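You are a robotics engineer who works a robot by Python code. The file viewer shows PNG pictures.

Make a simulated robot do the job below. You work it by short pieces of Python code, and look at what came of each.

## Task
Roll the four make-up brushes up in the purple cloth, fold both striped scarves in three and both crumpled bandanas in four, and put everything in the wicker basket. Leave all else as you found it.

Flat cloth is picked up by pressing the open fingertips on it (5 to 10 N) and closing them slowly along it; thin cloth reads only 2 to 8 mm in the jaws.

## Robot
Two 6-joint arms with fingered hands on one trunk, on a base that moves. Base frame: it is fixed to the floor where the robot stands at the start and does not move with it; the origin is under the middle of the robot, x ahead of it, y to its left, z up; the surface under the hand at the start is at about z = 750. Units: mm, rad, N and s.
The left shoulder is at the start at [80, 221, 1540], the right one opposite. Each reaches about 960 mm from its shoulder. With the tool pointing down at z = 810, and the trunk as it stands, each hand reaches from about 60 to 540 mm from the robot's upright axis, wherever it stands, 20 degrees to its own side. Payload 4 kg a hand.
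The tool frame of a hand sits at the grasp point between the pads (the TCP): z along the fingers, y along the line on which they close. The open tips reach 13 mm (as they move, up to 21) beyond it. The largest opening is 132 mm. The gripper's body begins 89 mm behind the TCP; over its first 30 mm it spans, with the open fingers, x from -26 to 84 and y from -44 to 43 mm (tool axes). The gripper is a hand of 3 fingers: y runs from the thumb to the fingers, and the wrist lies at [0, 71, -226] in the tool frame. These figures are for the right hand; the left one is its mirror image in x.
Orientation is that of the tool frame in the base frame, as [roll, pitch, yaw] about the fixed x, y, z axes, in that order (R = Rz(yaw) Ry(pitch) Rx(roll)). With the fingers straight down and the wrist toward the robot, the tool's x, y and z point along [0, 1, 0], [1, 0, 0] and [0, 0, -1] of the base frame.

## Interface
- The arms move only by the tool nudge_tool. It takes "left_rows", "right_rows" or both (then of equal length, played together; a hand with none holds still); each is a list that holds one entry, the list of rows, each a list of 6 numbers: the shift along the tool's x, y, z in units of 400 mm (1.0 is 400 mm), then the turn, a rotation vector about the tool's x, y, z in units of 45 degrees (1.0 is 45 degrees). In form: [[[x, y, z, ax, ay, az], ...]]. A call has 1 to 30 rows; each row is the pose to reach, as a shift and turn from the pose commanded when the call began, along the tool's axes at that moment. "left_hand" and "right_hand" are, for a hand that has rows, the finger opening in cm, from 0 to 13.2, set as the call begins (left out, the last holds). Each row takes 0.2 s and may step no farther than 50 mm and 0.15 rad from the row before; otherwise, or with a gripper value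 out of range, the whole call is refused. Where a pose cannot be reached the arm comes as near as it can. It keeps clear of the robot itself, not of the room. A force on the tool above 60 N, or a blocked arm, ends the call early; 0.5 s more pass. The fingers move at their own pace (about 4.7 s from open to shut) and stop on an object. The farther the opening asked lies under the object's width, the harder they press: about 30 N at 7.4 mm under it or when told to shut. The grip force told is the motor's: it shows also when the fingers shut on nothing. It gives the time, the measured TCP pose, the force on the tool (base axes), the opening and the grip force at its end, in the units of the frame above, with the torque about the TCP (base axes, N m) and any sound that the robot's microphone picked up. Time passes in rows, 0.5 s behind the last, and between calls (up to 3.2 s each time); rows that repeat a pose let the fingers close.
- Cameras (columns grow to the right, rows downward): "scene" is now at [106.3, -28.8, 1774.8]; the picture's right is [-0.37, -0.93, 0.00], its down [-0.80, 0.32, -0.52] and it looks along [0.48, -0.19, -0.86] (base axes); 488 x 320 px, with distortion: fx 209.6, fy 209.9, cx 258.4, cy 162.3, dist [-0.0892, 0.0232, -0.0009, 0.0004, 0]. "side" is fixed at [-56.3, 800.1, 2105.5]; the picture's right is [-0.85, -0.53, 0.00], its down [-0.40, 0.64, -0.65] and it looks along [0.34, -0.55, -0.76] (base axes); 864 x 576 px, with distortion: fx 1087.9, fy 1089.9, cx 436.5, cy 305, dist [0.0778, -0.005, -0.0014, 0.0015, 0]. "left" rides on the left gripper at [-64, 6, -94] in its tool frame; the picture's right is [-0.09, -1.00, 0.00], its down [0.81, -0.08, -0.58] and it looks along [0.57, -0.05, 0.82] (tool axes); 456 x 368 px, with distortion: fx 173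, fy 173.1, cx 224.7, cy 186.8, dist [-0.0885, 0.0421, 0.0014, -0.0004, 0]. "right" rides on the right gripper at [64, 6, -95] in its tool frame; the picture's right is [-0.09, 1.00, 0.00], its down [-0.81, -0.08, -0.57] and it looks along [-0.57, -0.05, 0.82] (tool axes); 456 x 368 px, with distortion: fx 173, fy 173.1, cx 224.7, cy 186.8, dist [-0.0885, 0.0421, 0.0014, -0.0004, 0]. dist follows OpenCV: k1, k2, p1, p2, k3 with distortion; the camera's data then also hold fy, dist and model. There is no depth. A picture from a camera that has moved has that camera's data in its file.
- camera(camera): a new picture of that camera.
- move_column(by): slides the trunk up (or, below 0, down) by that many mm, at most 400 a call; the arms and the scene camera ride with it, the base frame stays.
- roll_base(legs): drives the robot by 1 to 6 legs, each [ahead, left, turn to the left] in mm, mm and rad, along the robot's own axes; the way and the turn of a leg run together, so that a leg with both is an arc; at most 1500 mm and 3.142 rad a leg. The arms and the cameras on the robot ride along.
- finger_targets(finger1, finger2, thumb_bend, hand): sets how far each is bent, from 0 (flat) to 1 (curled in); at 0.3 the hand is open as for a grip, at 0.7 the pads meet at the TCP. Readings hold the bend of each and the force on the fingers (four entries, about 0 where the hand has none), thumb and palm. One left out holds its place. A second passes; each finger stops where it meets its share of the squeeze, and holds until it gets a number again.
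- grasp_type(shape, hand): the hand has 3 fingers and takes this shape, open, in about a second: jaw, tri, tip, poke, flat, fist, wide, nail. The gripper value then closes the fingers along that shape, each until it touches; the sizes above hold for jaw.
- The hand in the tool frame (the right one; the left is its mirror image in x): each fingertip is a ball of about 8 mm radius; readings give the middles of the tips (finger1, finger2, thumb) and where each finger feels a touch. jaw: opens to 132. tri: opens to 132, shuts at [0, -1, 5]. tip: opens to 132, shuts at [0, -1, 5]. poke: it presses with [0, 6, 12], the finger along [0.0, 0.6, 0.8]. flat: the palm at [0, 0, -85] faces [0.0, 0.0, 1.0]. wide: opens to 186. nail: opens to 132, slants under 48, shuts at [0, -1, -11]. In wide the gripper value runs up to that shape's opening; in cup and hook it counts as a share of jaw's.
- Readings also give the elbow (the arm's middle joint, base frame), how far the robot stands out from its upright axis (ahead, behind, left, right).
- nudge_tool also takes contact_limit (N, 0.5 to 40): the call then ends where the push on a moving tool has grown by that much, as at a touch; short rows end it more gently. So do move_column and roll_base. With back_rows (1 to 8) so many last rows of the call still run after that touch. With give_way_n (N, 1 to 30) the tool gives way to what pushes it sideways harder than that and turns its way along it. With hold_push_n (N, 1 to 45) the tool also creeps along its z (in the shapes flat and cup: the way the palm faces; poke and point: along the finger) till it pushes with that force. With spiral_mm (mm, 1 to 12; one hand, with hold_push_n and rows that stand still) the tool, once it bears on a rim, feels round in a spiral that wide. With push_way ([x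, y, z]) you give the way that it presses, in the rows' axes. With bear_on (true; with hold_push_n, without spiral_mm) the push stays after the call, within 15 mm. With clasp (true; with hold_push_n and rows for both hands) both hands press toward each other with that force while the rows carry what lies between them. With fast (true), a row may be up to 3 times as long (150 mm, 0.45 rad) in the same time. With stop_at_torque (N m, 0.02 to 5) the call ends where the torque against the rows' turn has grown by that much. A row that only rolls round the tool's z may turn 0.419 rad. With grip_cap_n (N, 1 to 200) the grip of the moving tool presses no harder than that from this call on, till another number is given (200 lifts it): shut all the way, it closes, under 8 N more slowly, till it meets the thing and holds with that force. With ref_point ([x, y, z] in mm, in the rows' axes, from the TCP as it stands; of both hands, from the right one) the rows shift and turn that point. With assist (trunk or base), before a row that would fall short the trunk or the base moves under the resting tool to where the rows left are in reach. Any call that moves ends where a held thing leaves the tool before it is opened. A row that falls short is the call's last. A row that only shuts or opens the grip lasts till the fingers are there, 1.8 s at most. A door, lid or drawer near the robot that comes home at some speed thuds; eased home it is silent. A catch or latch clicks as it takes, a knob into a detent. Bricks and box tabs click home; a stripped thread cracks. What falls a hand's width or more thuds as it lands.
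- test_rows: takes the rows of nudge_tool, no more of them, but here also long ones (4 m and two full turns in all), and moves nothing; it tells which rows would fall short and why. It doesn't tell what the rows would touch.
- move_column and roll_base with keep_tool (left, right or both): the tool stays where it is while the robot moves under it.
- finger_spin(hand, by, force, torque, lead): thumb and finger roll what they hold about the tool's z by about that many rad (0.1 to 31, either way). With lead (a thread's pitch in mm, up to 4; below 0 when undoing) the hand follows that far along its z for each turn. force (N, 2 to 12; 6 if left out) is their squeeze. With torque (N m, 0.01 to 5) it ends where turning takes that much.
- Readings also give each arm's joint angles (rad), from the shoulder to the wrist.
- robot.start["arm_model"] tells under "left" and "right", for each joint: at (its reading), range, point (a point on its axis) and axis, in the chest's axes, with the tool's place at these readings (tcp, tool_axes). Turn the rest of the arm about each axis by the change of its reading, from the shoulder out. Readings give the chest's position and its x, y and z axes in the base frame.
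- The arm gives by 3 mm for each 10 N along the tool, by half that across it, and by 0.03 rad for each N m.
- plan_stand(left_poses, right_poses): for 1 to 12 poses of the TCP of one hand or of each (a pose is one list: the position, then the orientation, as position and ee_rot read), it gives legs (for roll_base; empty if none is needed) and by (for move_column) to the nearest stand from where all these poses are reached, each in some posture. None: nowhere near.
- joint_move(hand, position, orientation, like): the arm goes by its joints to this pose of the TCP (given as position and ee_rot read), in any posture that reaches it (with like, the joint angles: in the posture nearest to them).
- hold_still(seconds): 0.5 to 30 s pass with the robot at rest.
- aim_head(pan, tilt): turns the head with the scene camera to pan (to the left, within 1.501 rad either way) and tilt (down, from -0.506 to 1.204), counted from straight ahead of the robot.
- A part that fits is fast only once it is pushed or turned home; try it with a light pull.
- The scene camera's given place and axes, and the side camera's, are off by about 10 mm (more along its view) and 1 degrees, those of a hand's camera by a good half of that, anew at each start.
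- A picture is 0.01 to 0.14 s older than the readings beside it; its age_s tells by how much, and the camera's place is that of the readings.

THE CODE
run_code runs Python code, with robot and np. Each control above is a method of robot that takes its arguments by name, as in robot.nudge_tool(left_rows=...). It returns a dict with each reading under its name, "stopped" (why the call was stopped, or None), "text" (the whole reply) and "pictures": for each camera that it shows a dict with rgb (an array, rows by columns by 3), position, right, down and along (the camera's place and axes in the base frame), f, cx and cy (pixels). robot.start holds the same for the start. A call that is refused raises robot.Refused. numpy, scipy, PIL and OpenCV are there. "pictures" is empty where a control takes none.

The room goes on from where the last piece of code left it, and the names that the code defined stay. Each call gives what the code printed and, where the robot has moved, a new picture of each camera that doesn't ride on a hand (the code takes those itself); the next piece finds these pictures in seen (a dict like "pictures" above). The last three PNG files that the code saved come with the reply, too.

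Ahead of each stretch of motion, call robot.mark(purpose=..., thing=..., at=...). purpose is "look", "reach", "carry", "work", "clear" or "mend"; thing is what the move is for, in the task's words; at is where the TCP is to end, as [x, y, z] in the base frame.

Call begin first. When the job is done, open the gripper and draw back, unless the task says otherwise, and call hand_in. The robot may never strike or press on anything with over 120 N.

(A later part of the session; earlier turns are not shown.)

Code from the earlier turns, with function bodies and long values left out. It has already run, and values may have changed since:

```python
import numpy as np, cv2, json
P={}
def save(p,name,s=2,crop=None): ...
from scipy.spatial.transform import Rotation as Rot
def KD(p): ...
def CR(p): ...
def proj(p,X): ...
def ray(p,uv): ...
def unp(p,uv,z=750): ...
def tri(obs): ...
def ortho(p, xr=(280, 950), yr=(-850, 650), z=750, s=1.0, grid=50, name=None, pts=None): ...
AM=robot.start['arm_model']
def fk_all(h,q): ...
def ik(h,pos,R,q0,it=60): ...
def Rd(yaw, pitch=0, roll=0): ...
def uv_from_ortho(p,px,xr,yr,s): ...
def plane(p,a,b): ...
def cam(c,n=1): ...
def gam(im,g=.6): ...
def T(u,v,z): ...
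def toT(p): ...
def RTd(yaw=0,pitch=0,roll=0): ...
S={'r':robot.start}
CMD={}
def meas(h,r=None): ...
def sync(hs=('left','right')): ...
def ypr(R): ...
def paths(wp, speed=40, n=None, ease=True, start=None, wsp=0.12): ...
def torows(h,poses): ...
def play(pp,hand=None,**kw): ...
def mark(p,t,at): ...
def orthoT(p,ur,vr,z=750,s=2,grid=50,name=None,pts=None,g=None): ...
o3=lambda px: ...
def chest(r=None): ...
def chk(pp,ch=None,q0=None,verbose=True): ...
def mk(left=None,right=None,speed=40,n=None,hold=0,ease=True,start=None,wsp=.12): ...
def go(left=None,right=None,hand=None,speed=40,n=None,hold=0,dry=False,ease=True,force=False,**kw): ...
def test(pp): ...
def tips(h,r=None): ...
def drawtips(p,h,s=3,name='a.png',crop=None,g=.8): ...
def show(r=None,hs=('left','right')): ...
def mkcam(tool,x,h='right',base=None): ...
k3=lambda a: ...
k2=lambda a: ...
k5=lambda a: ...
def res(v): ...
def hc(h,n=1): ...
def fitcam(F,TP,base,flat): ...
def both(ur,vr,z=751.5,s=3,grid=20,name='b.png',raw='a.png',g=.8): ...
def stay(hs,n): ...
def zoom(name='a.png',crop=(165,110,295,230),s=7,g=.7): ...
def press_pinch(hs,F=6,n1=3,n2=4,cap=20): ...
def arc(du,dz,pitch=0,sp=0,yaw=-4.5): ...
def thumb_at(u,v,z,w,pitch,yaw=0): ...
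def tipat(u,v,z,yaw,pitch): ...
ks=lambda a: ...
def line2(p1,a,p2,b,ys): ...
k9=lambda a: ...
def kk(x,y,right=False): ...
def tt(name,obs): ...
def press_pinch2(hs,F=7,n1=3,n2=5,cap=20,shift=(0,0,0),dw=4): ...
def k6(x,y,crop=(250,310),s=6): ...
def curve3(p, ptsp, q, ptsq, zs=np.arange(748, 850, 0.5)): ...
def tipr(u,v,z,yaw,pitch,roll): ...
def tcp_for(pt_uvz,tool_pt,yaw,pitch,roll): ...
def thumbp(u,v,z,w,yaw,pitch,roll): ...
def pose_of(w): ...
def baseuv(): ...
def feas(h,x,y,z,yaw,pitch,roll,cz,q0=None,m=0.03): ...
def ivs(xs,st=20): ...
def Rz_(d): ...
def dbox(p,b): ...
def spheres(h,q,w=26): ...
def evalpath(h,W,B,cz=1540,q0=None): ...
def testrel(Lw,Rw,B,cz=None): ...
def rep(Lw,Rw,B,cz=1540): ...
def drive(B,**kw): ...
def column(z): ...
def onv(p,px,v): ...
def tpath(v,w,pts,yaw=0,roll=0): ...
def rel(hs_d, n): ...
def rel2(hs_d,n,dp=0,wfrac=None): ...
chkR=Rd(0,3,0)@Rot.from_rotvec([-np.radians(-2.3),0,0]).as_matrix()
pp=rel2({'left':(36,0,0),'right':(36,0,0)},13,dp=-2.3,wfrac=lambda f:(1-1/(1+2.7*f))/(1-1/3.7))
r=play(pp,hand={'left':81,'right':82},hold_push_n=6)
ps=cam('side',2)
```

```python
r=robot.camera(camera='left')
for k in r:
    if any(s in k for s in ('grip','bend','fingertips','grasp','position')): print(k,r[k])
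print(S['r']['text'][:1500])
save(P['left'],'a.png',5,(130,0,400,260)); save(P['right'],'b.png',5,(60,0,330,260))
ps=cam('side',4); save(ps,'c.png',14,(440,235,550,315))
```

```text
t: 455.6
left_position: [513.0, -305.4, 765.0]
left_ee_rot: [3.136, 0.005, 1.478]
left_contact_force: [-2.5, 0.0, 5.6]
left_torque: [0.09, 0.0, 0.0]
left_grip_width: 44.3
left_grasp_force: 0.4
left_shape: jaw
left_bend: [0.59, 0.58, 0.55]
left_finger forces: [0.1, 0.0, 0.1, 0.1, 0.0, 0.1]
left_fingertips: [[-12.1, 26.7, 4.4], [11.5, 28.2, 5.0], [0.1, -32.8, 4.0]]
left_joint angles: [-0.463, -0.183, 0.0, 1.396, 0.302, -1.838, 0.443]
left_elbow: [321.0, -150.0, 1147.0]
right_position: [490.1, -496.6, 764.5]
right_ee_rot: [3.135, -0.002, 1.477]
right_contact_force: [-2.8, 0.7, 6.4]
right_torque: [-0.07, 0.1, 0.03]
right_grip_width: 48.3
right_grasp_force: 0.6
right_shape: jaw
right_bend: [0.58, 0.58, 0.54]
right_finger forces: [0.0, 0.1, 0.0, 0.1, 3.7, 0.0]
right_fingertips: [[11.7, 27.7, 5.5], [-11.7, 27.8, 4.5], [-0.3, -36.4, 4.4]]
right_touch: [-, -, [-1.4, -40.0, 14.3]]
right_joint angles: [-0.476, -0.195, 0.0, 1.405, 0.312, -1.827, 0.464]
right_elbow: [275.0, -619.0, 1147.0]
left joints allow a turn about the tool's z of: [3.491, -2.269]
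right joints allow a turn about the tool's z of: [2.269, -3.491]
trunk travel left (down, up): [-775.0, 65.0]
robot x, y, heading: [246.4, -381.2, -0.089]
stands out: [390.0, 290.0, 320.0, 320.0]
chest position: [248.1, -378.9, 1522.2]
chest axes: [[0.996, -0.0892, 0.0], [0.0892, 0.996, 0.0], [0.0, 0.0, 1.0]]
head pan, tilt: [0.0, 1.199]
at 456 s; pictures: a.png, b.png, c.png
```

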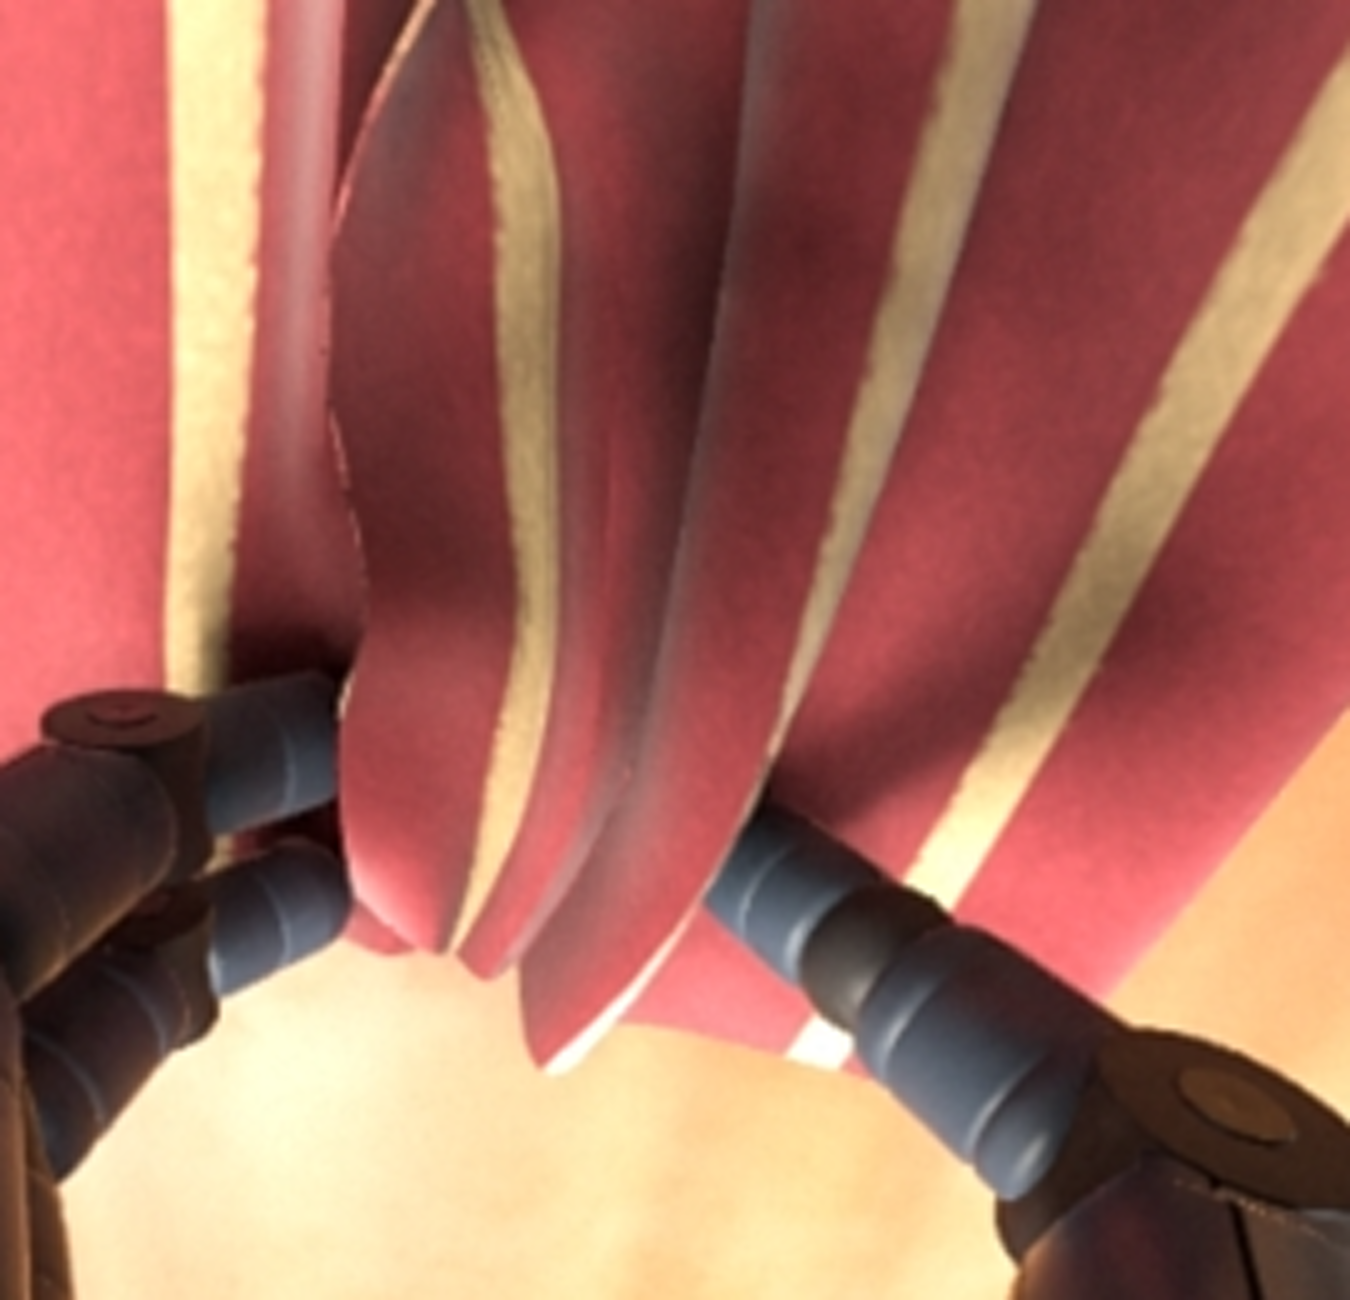

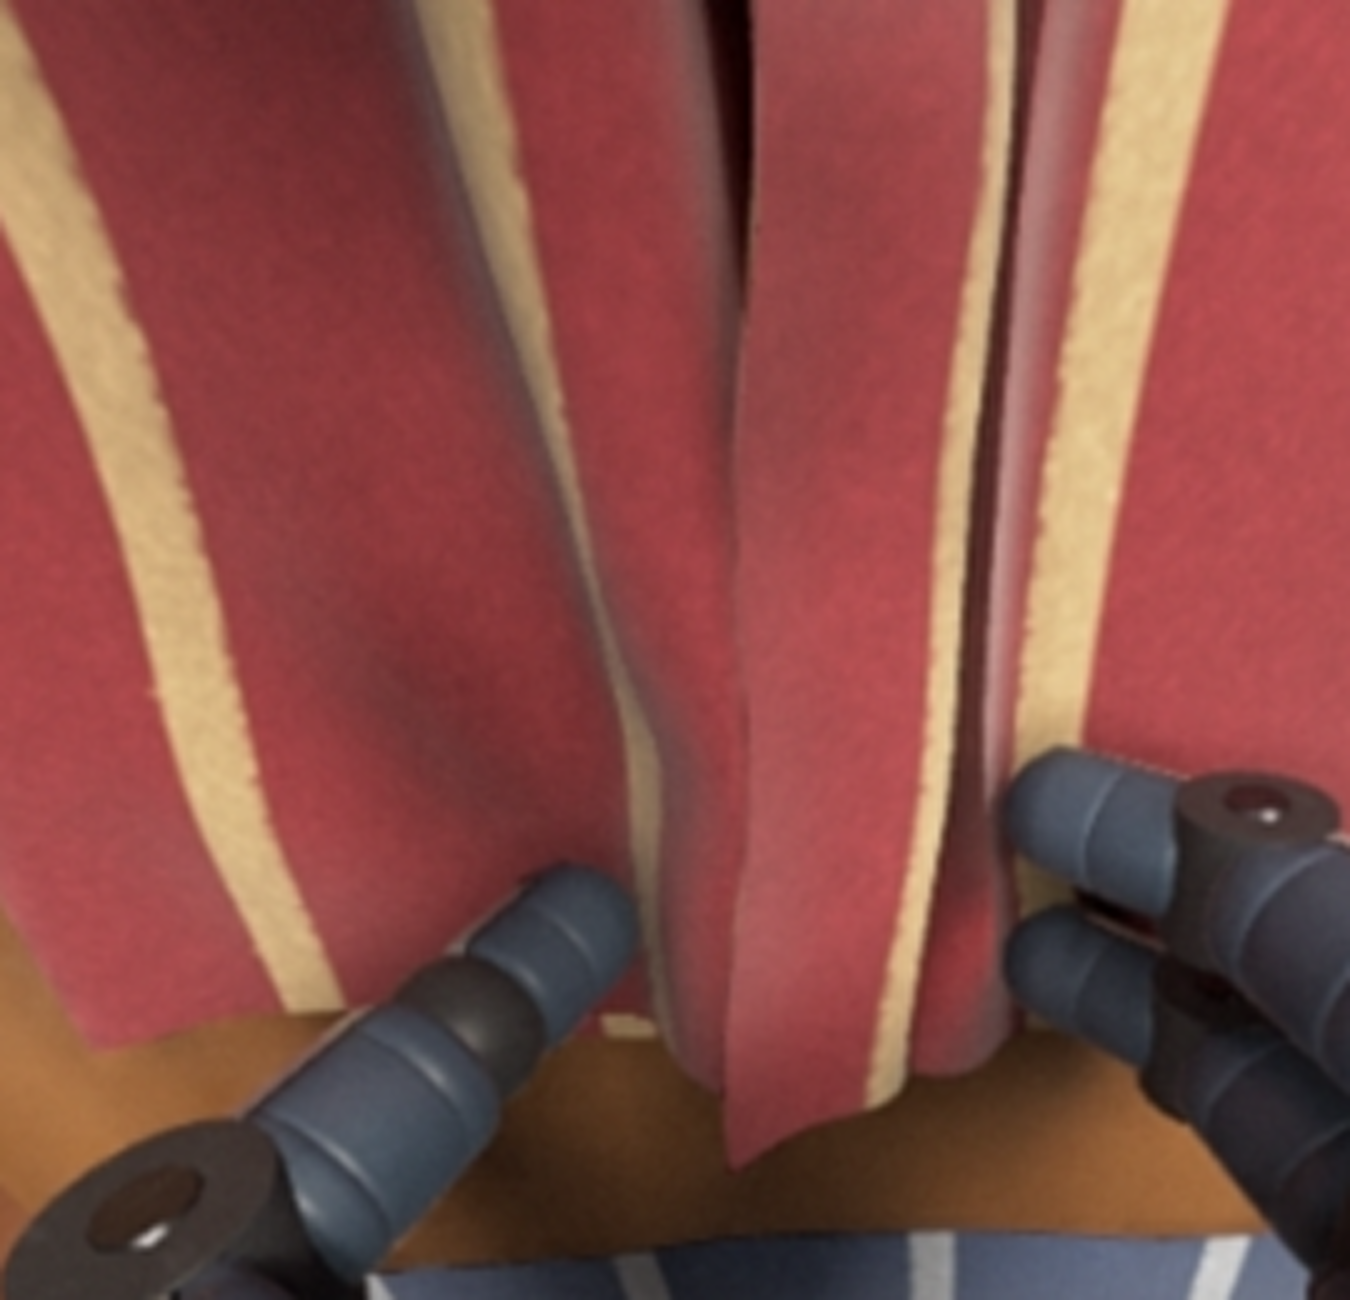

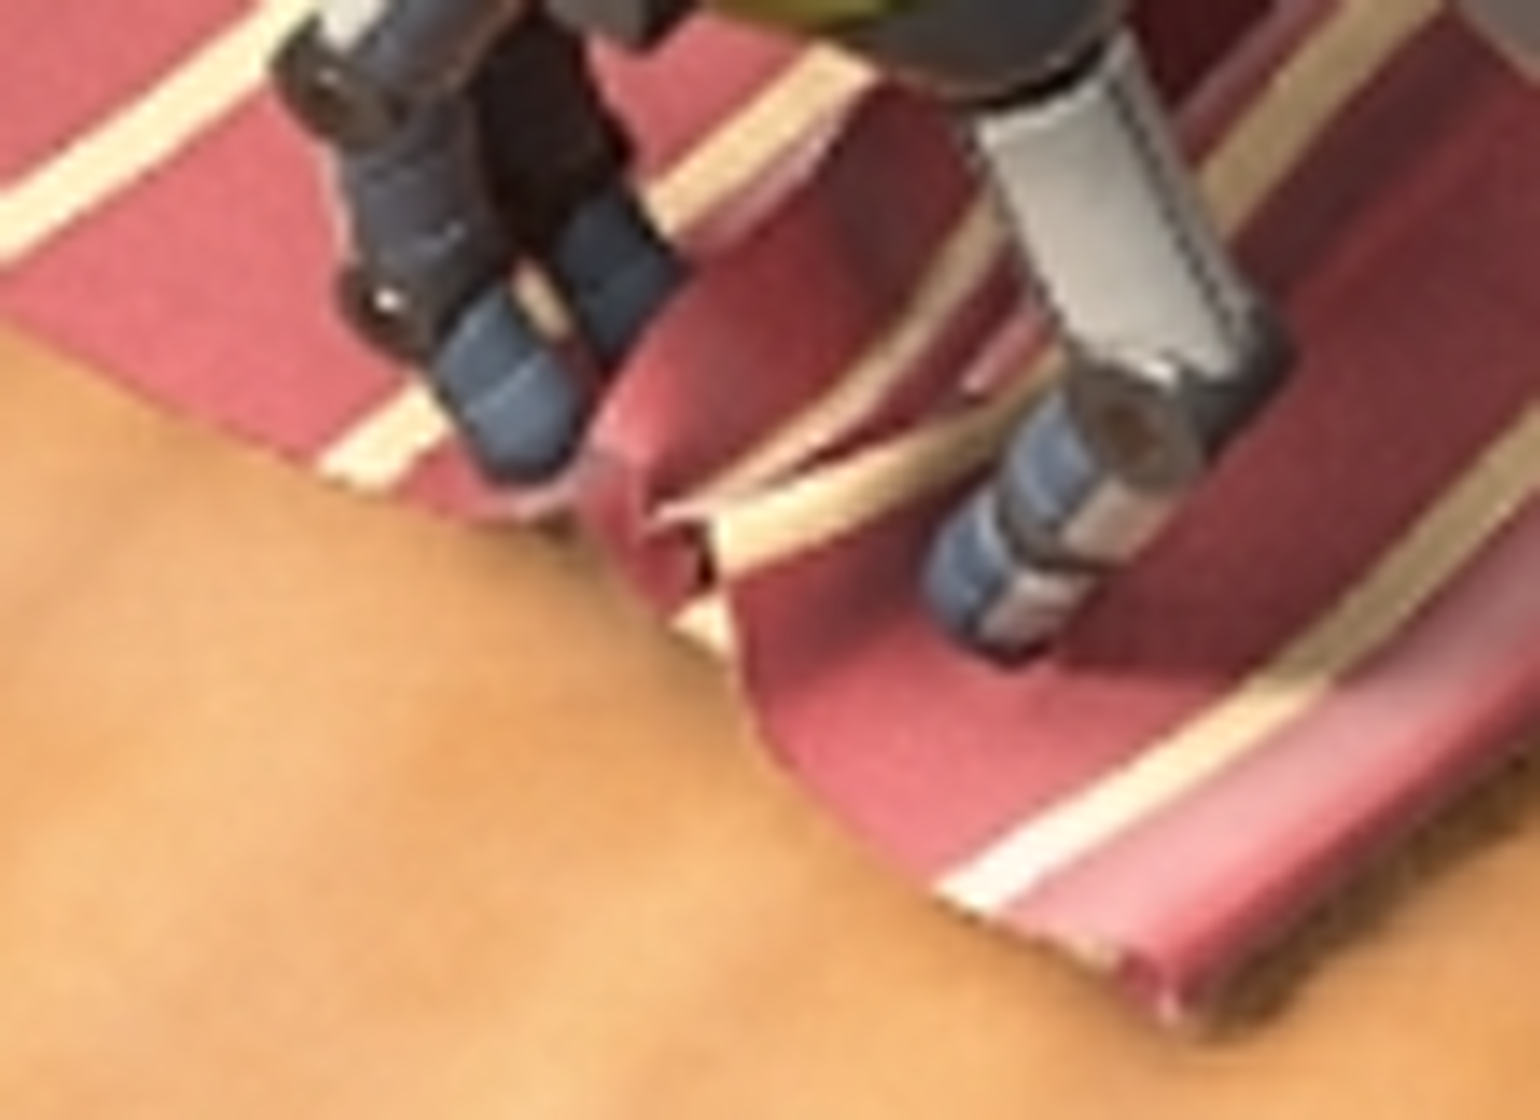

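```python
import inspect
show()
both((400,660),((-340,-180),(-520,-360)),z=755,s=4)
ps=cam('side',3);save(ps,'c.png',6,(400,150,680,350))
```

```text
t 455.6 stop  base [ 282. -356.] 0.4 chest z 1522.2
  left uvz [ 540.1 -254.4  765. ] ypr [ 0.2  0.3 -0.3] F [-2.5 -0.2  5.6] w 44.3 g 0.4 ff [0.1, 0.0, 0.1, 0.1, 0.0, 0.1] q [-0.46 -0.18  1.4   0.3  -1.84  0.44]
  right uvz [ 535.8 -447.   764.5] ypr [0.2 0.4 0.1] F [-2.9  0.4  6.4] w 48.3 g 0.6 ff [0.0, 0.1, 0.0, 0.1, 3.7, 0.0] q [-0.48 -0.2   1.4   0.31 -1.83  0.46]
  extra {'right_touch': [None, None, [-1.4, -40.0, 14.3]]}
at 456 s; pictures: a.png, b.png, c.png
```

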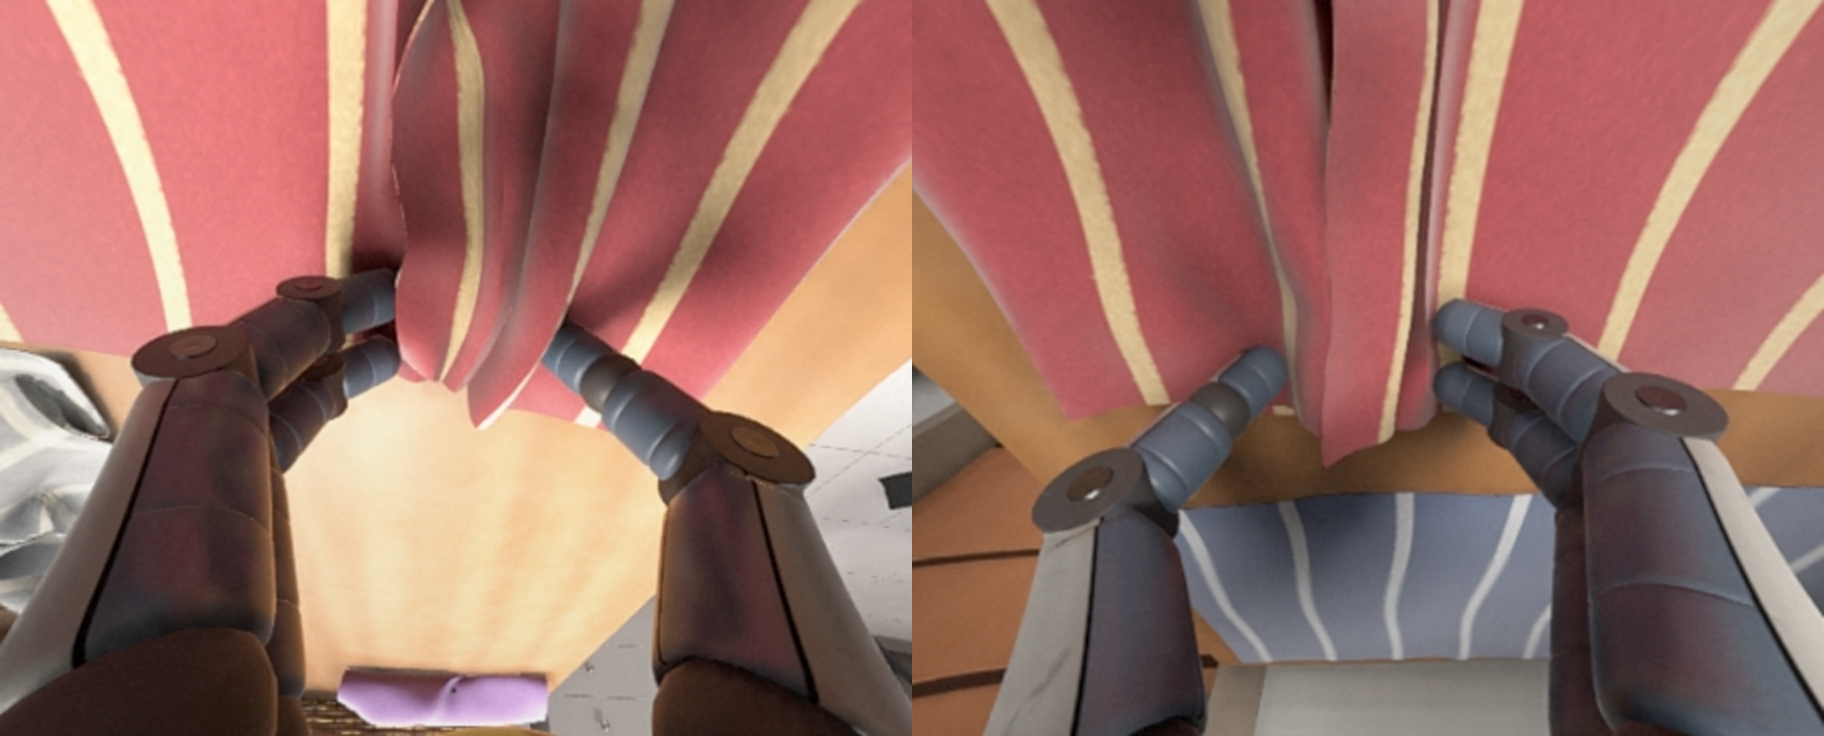

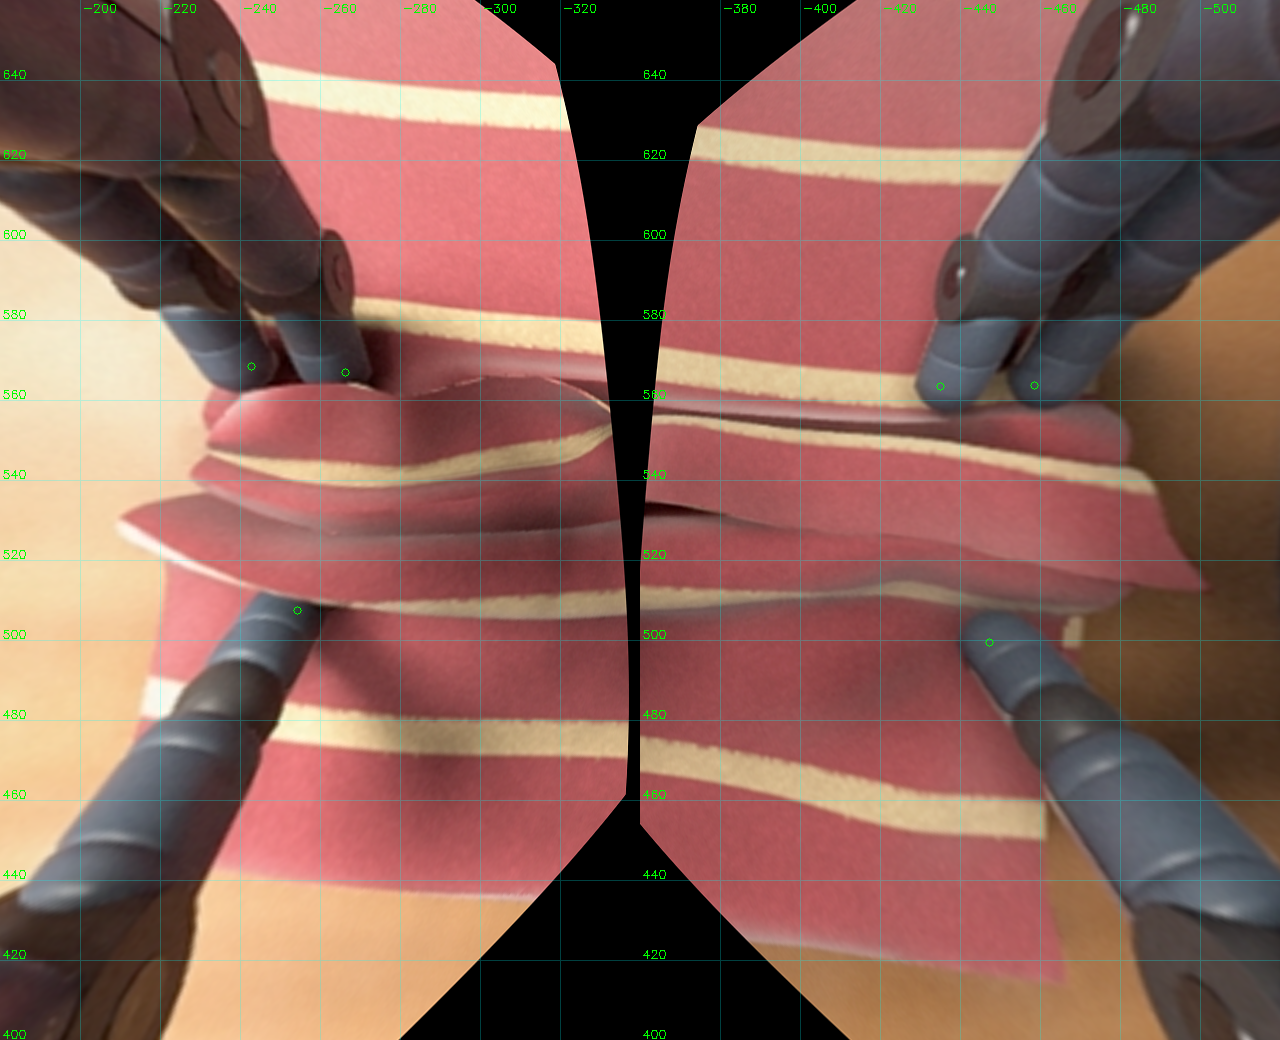

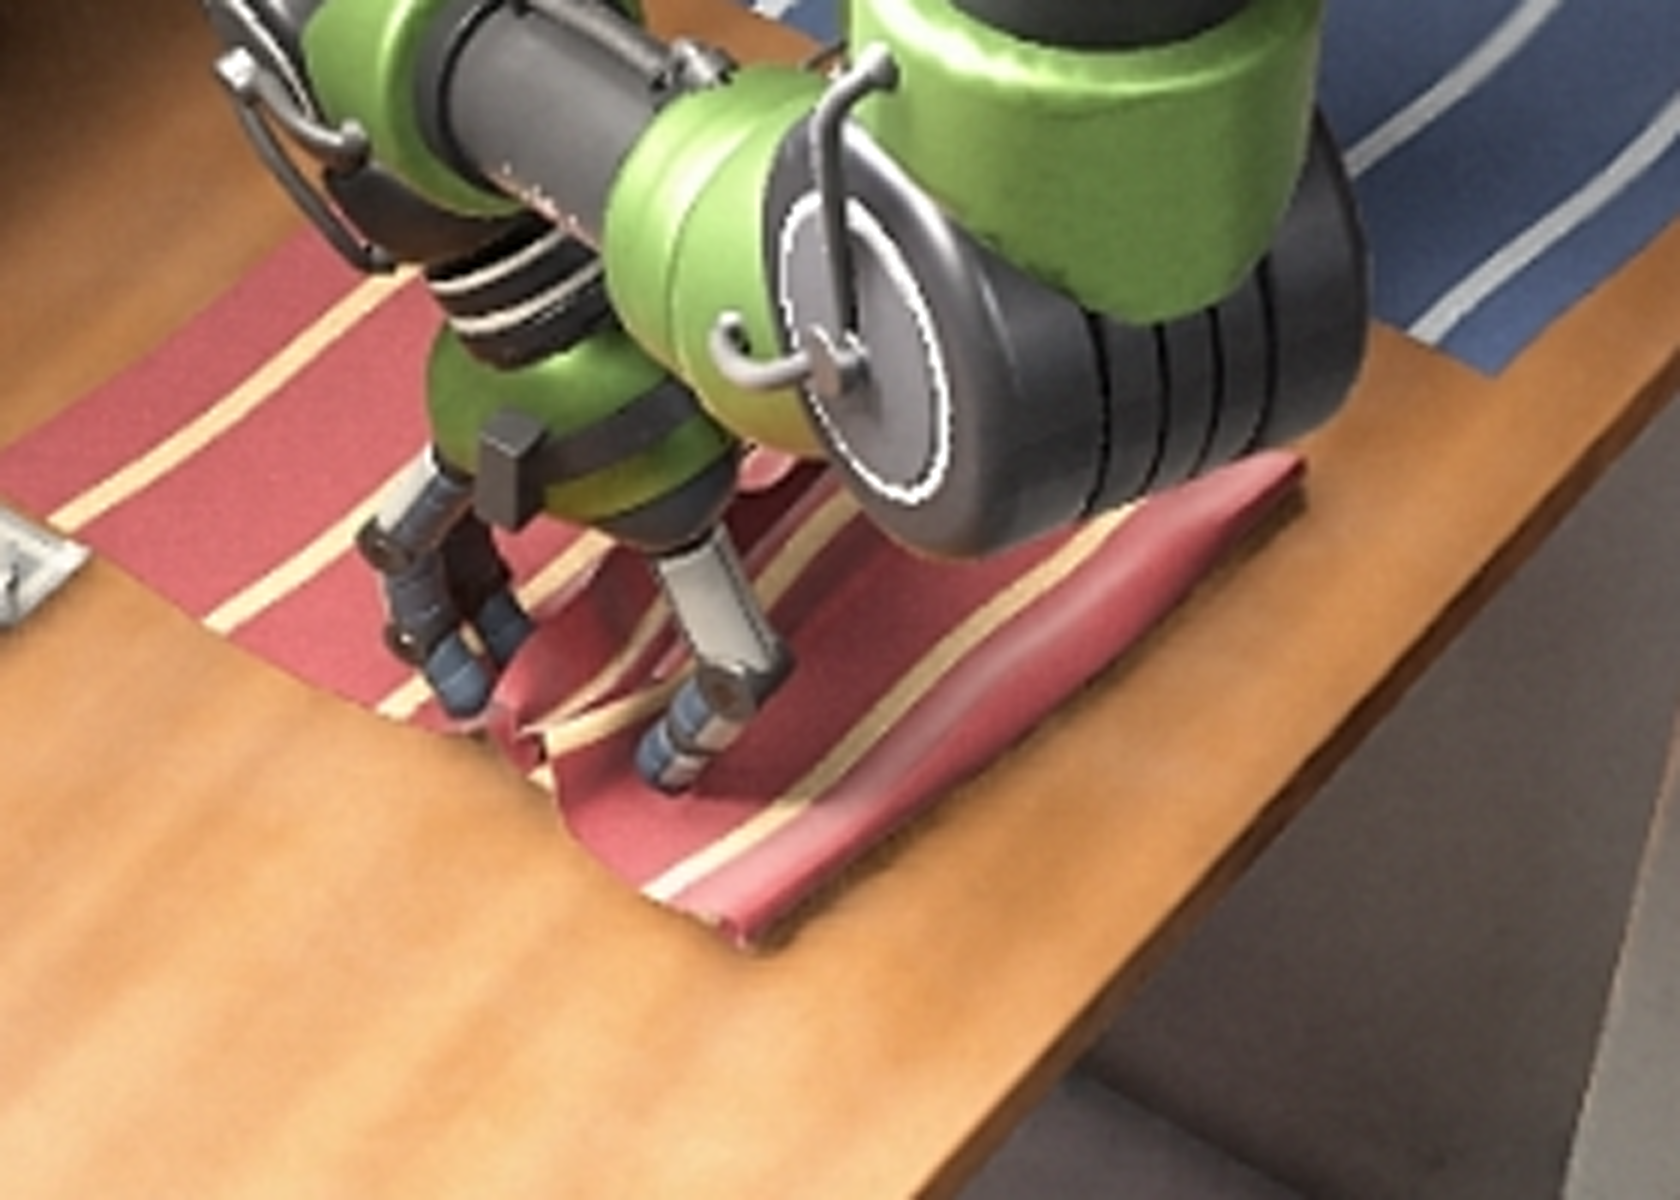

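```python
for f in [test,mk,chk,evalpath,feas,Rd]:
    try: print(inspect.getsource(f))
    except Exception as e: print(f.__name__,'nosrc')
Lw=[(530,-254,810,0,0,0),(462,-250,800,-7,0,0),(464,-250,766,-7,0,0),(455,-250,860,-3,5,0),(440,-250,960,0,10,0),(520,-250,900,0,0,0),(600,-250,790,0,-20,0)]
Rw=[(526,-447,810,0,0,0),(442,-432,800,-7,0,0),(443,-432,766,-7,0,0),(445,-432,860,-3,5,0),(440,-433,960,0,10,0),(520,-433,900,0,0,0),(600,-433,790,0,-20,0)]
for B in [(282,-356,0.4),(230,-345,0),(190,-345,0)]:
    print(B); rep(Lw,Rw,B,1522); testrel(Lw,Rw,B)
```

```text
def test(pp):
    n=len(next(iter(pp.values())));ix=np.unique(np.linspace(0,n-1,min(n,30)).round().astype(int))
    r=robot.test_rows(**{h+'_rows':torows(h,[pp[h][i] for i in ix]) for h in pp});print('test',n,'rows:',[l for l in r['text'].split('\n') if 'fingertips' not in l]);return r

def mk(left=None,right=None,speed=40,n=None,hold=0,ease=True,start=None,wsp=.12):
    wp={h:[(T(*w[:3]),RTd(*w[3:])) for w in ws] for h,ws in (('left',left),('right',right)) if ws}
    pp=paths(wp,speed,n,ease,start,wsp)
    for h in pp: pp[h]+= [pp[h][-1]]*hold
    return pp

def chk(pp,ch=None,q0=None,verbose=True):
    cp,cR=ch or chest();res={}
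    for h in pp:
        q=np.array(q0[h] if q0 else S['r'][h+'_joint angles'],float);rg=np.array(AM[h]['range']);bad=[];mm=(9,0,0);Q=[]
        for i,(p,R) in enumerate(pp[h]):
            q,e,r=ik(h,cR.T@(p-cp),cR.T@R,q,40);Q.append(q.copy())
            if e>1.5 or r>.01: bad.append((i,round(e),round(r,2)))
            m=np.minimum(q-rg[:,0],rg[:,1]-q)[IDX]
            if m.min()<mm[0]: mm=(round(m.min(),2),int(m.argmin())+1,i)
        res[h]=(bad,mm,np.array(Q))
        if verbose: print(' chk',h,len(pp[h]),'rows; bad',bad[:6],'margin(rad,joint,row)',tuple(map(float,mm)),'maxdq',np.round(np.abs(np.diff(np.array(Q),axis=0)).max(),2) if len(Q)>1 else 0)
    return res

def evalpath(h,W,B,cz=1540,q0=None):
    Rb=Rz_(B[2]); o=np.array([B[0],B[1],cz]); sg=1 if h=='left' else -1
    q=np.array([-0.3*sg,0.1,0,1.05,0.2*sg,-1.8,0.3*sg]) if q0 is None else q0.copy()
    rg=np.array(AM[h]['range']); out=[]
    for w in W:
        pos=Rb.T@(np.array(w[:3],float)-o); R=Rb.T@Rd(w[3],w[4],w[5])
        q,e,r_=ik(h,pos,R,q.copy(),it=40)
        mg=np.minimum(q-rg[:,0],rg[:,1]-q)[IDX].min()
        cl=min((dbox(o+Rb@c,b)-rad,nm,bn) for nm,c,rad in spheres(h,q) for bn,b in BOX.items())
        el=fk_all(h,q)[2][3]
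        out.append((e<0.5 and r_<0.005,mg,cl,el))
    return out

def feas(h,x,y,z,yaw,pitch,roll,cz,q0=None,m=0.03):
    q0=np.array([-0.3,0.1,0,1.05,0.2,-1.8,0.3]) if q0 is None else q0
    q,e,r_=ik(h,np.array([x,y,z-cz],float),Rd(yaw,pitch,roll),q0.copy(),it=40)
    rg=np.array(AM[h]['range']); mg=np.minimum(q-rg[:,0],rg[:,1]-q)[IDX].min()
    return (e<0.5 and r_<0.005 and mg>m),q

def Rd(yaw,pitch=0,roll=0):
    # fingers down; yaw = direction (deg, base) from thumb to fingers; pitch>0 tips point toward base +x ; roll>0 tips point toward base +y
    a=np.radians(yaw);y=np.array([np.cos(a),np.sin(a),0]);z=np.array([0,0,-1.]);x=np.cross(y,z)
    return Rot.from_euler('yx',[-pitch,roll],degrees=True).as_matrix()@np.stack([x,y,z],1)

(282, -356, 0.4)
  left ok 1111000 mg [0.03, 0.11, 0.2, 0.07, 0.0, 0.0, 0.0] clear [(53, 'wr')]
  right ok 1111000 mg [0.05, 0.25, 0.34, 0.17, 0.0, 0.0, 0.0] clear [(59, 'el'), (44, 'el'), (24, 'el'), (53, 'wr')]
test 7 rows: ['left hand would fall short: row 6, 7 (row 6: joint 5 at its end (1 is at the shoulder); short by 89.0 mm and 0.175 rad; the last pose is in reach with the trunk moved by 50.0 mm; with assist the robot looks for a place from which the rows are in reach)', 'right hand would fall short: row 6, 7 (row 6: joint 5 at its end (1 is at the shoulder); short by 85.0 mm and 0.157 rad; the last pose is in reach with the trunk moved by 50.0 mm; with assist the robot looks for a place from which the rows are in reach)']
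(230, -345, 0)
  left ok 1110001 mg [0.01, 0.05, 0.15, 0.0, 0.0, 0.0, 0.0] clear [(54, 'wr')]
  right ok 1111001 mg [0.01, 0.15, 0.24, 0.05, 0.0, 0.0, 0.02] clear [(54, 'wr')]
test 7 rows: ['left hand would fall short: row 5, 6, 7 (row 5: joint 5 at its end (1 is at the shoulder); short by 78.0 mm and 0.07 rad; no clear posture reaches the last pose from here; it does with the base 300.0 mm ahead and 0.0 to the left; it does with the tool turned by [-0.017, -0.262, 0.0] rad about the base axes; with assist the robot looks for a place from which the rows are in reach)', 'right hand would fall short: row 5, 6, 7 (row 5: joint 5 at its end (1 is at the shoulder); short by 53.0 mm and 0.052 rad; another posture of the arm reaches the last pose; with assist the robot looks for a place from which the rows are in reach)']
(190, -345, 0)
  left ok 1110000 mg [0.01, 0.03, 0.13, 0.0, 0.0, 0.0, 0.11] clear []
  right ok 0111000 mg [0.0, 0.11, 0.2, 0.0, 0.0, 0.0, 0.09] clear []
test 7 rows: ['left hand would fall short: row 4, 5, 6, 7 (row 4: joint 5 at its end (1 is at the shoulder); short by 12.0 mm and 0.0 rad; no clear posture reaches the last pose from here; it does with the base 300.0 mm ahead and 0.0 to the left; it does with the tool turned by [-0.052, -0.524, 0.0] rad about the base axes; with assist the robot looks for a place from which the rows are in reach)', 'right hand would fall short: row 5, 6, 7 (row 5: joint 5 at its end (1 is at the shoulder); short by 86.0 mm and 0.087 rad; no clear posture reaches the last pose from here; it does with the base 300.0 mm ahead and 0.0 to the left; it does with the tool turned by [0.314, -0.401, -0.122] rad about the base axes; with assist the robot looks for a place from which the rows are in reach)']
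at 456 s; pictures: scene, side
```

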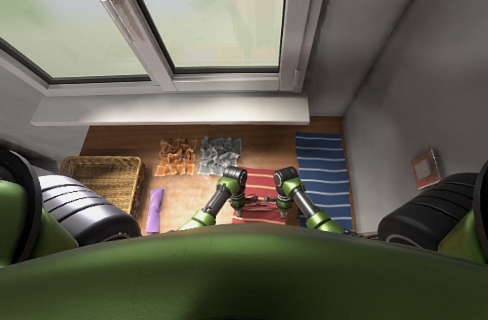

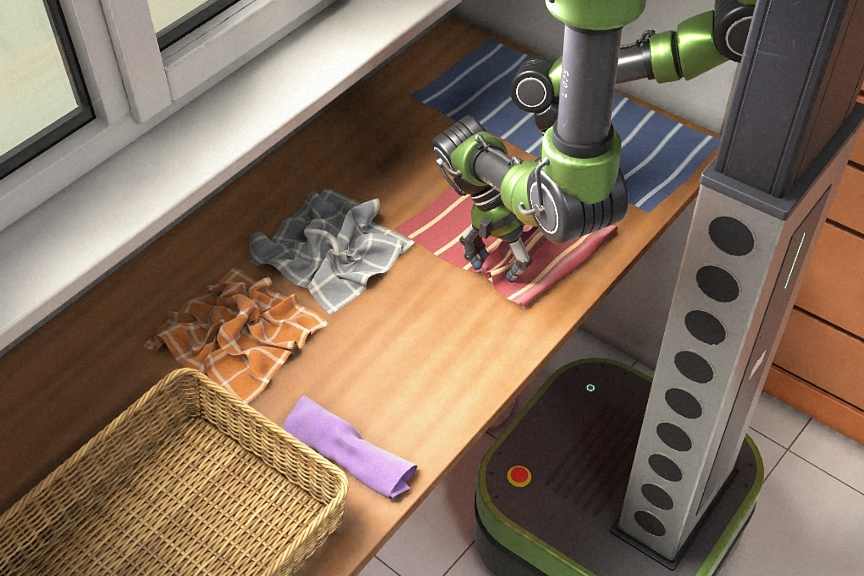

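```python
print([k for k in S['r'].keys()])
print({k:v for k,v in S['r'].items() if 'column' in k.lower() or 'trunk' in k.lower() or 'chest' in k.lower() or 'stand' in k.lower()})
print({k:v for k,v in robot.start.items() if 'column' in k.lower() or 'trunk' in k.lower() or 'chest' in k.lower()})
print(AM['left']['range'])
def minpitch(h,x,y,z,cz,yaw=0,roll=0):
    ok=[p for p in range(-40,75,5) if feas(h,x,y,z,yaw,p,roll,cz)[0]]
    return (ok[0],ok[-1]) if ok else None
for cz in (1522,1540,1580):
  print('cz',cz)
  for z in (770,820,870,920,970):
    print(z,[ (x,minpitch('left',x,95,z,cz)) for x in (160,240,320,400)])
```

```text
['stopped', 'text', 't', 'left_position', 'left_ee_rot', 'left_contact_force', 'left_torque', 'left_grip_width', 'left_grasp_force', 'left_shape', 'left_bend', 'left_finger forces', 'left_fingertips', 'left_joint angles', 'left_elbow', 'right_position', 'right_ee_rot', 'right_contact_force', 'right_torque', 'right_grip_width', 'right_grasp_force', 'right_shape', 'right_bend', 'right_finger forces', 'right_fingertips', 'right_touch', 'right_joint angles', 'right_elbow', "left joints allow a turn about the tool's z of", "right joints allow a turn about the tool's z of", 'trunk travel left (down, up)', 'robot x, y, heading', 'stands out', 'chest position', 'chest axes', 'head pan, tilt', 'pictures']
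{'trunk travel left (down, up)': [-775.0, 65.0], 'stands out': [390.0, 290.0, 320.0, 320.0], 'chest position': [248.1, -378.9, 1522.2], 'chest axes': [[0.996, -0.0892, 0.0], [0.0892, 0.996, 0.0], [0.0, 0.0, 1.0]]}
{'trunk travel left (down, up)': [-793.0, 47.0], 'chest position': [5.1, -0.6, 1539.9], 'chest axes': [[1.0, 0.0, -0.0033], [0.0, 1.0, 0.0004], [0.0033, -0.0004, 1.0]]}
[[-1.8675, 1.8675], [-1.15192, 2.16421], [0.0, 0.0], [0.03491, 2.56563], [-2.86234, 2.86234], [-2.00713, 2.00713], [-3.00197, 3.00197]]
cz 1522
770 [(160, (-15, 45)), (240, (-5, 70)), (320, (-25, 70)), (400, (-10, 70))]
820 [(160, (-5, 45)), (240, (5, 70)), (320, (5, 70)), (400, (5, 70))]
870 [(160, (5, 45)), (240, (10, 70)), (320, (15, 70)), (400, (15, 70))]
920 [(160, (10, 45)), (240, (20, 70)), (320, (25, 70)), (400, (25, 70))]
970 [(160, (15, 45)), (240, (25, 70)), (320, (30, 70)), (400, (35, 70))]
cz 1540
770 [(160, (-15, 45)), (240, (-15, 70)), (320, (-20, 70)), (400, (-10, 70))]
820 [(160, (-5, 45)), (240, (0, 70)), (320, (5, 70)), (400, (-20, 70))]
870 [(160, (0, 45)), (240, (10, 70)), (320, (15, 70)), (400, (15, 70))]
920 [(160, (10, 45)), (240, (15, 70)), (320, (20, 70)), (400, (25, 70))]
970 [(160, (15, 45)), (240, (25, 70)), (320, (30, 70)), (400, (30, 70))]
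cz 1580
770 [(160, (-30, 45)), (240, (-20, 70)), (320, (-10, 70)), (400, (0, 70))]
820 [(160, (-15, 45)), (240, (-35, 70)), (320, (-20, 70)), (400, (-10, 70))]
870 [(160, (-5, 45)), (240, (0, 70)), (320, (5, 70)), (400, (5, 70))]
920 [(160, (0, 45)), (240, (10, 70)), (320, (15, 70)), (400, (15, 70))]
970 [(160, (10, 45)), (240, (15, 70)), (320, (20, 70)), (400, (25, 70))]
at 456 s; pictures: none, as the robot has not moved
```

```python
mark('mend','red scarf',(464,-250,790))
column(1567)
show()
go(left=[(500,-252,808,-4,0,0),(468,-250,792,-7,0,0)],right=[(485,-440,808,-4,0,0),(448,-432,792,-7,0,0)],hand={'left':40,'right':40},speed=30)
show()
both((380,640),((-340,-180),(-520,-360)),z=757,s=4)
ps=cam('side',3);save(ps,'c.png',6,(400,150,680,350))
```

```text
t 456.8 stop  base [ 282. -356.] 0.4 chest z 1566.5
  left uvz [ 541.4 -253.8  807.6] ypr [ 0.2  0.5 -0.3] F [-0.2  0.4 -0.6] w 79.8 g 0.0 ff [0.0, 0.0, 0.0, 0.0, 0.1, 0.1] q [-0.46 -0.18  1.4   0.3  -1.83  0.44]
  right uvz [ 537.3 -446.8  806.9] ypr [0.1 0.8 0.1] F [-1.  -0.1 -0.6] w 80.6 g 0.0 ff [0.0, 0.0, 0.0, 0.0, 0.1, 0.0] q [-0.48 -0.2   1.4   0.31 -1.82  0.46]
t 458.4 stop  base [ 282. -356.] 0.4 chest z 1566.5
  left uvz [ 467.3 -249.9  792.2] ypr [-6.9  0.1  0.4] F [-0.1 -0.2  0. ] w 39.9 g 0.1 ff [0.0, 0.0, 0.0, 0.0, 0.0, 0.0] q [-0.64 -0.31  1.44  0.32 -1.75  0.47]
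  right uvz [ 447.7 -432.1  792.4] ypr [-7.1  0.2 -0.4] F [-0.5 -0.3 -0.2] w 39.5 g 0.0 ff [0.0, 0.1, 0.0, 0.0, 0.0, 0.0] q [-0.72 -0.34  1.46  0.5  -1.62  0.75]
at 458 s; pictures: scene, side, a.png, b.png, c.png
```

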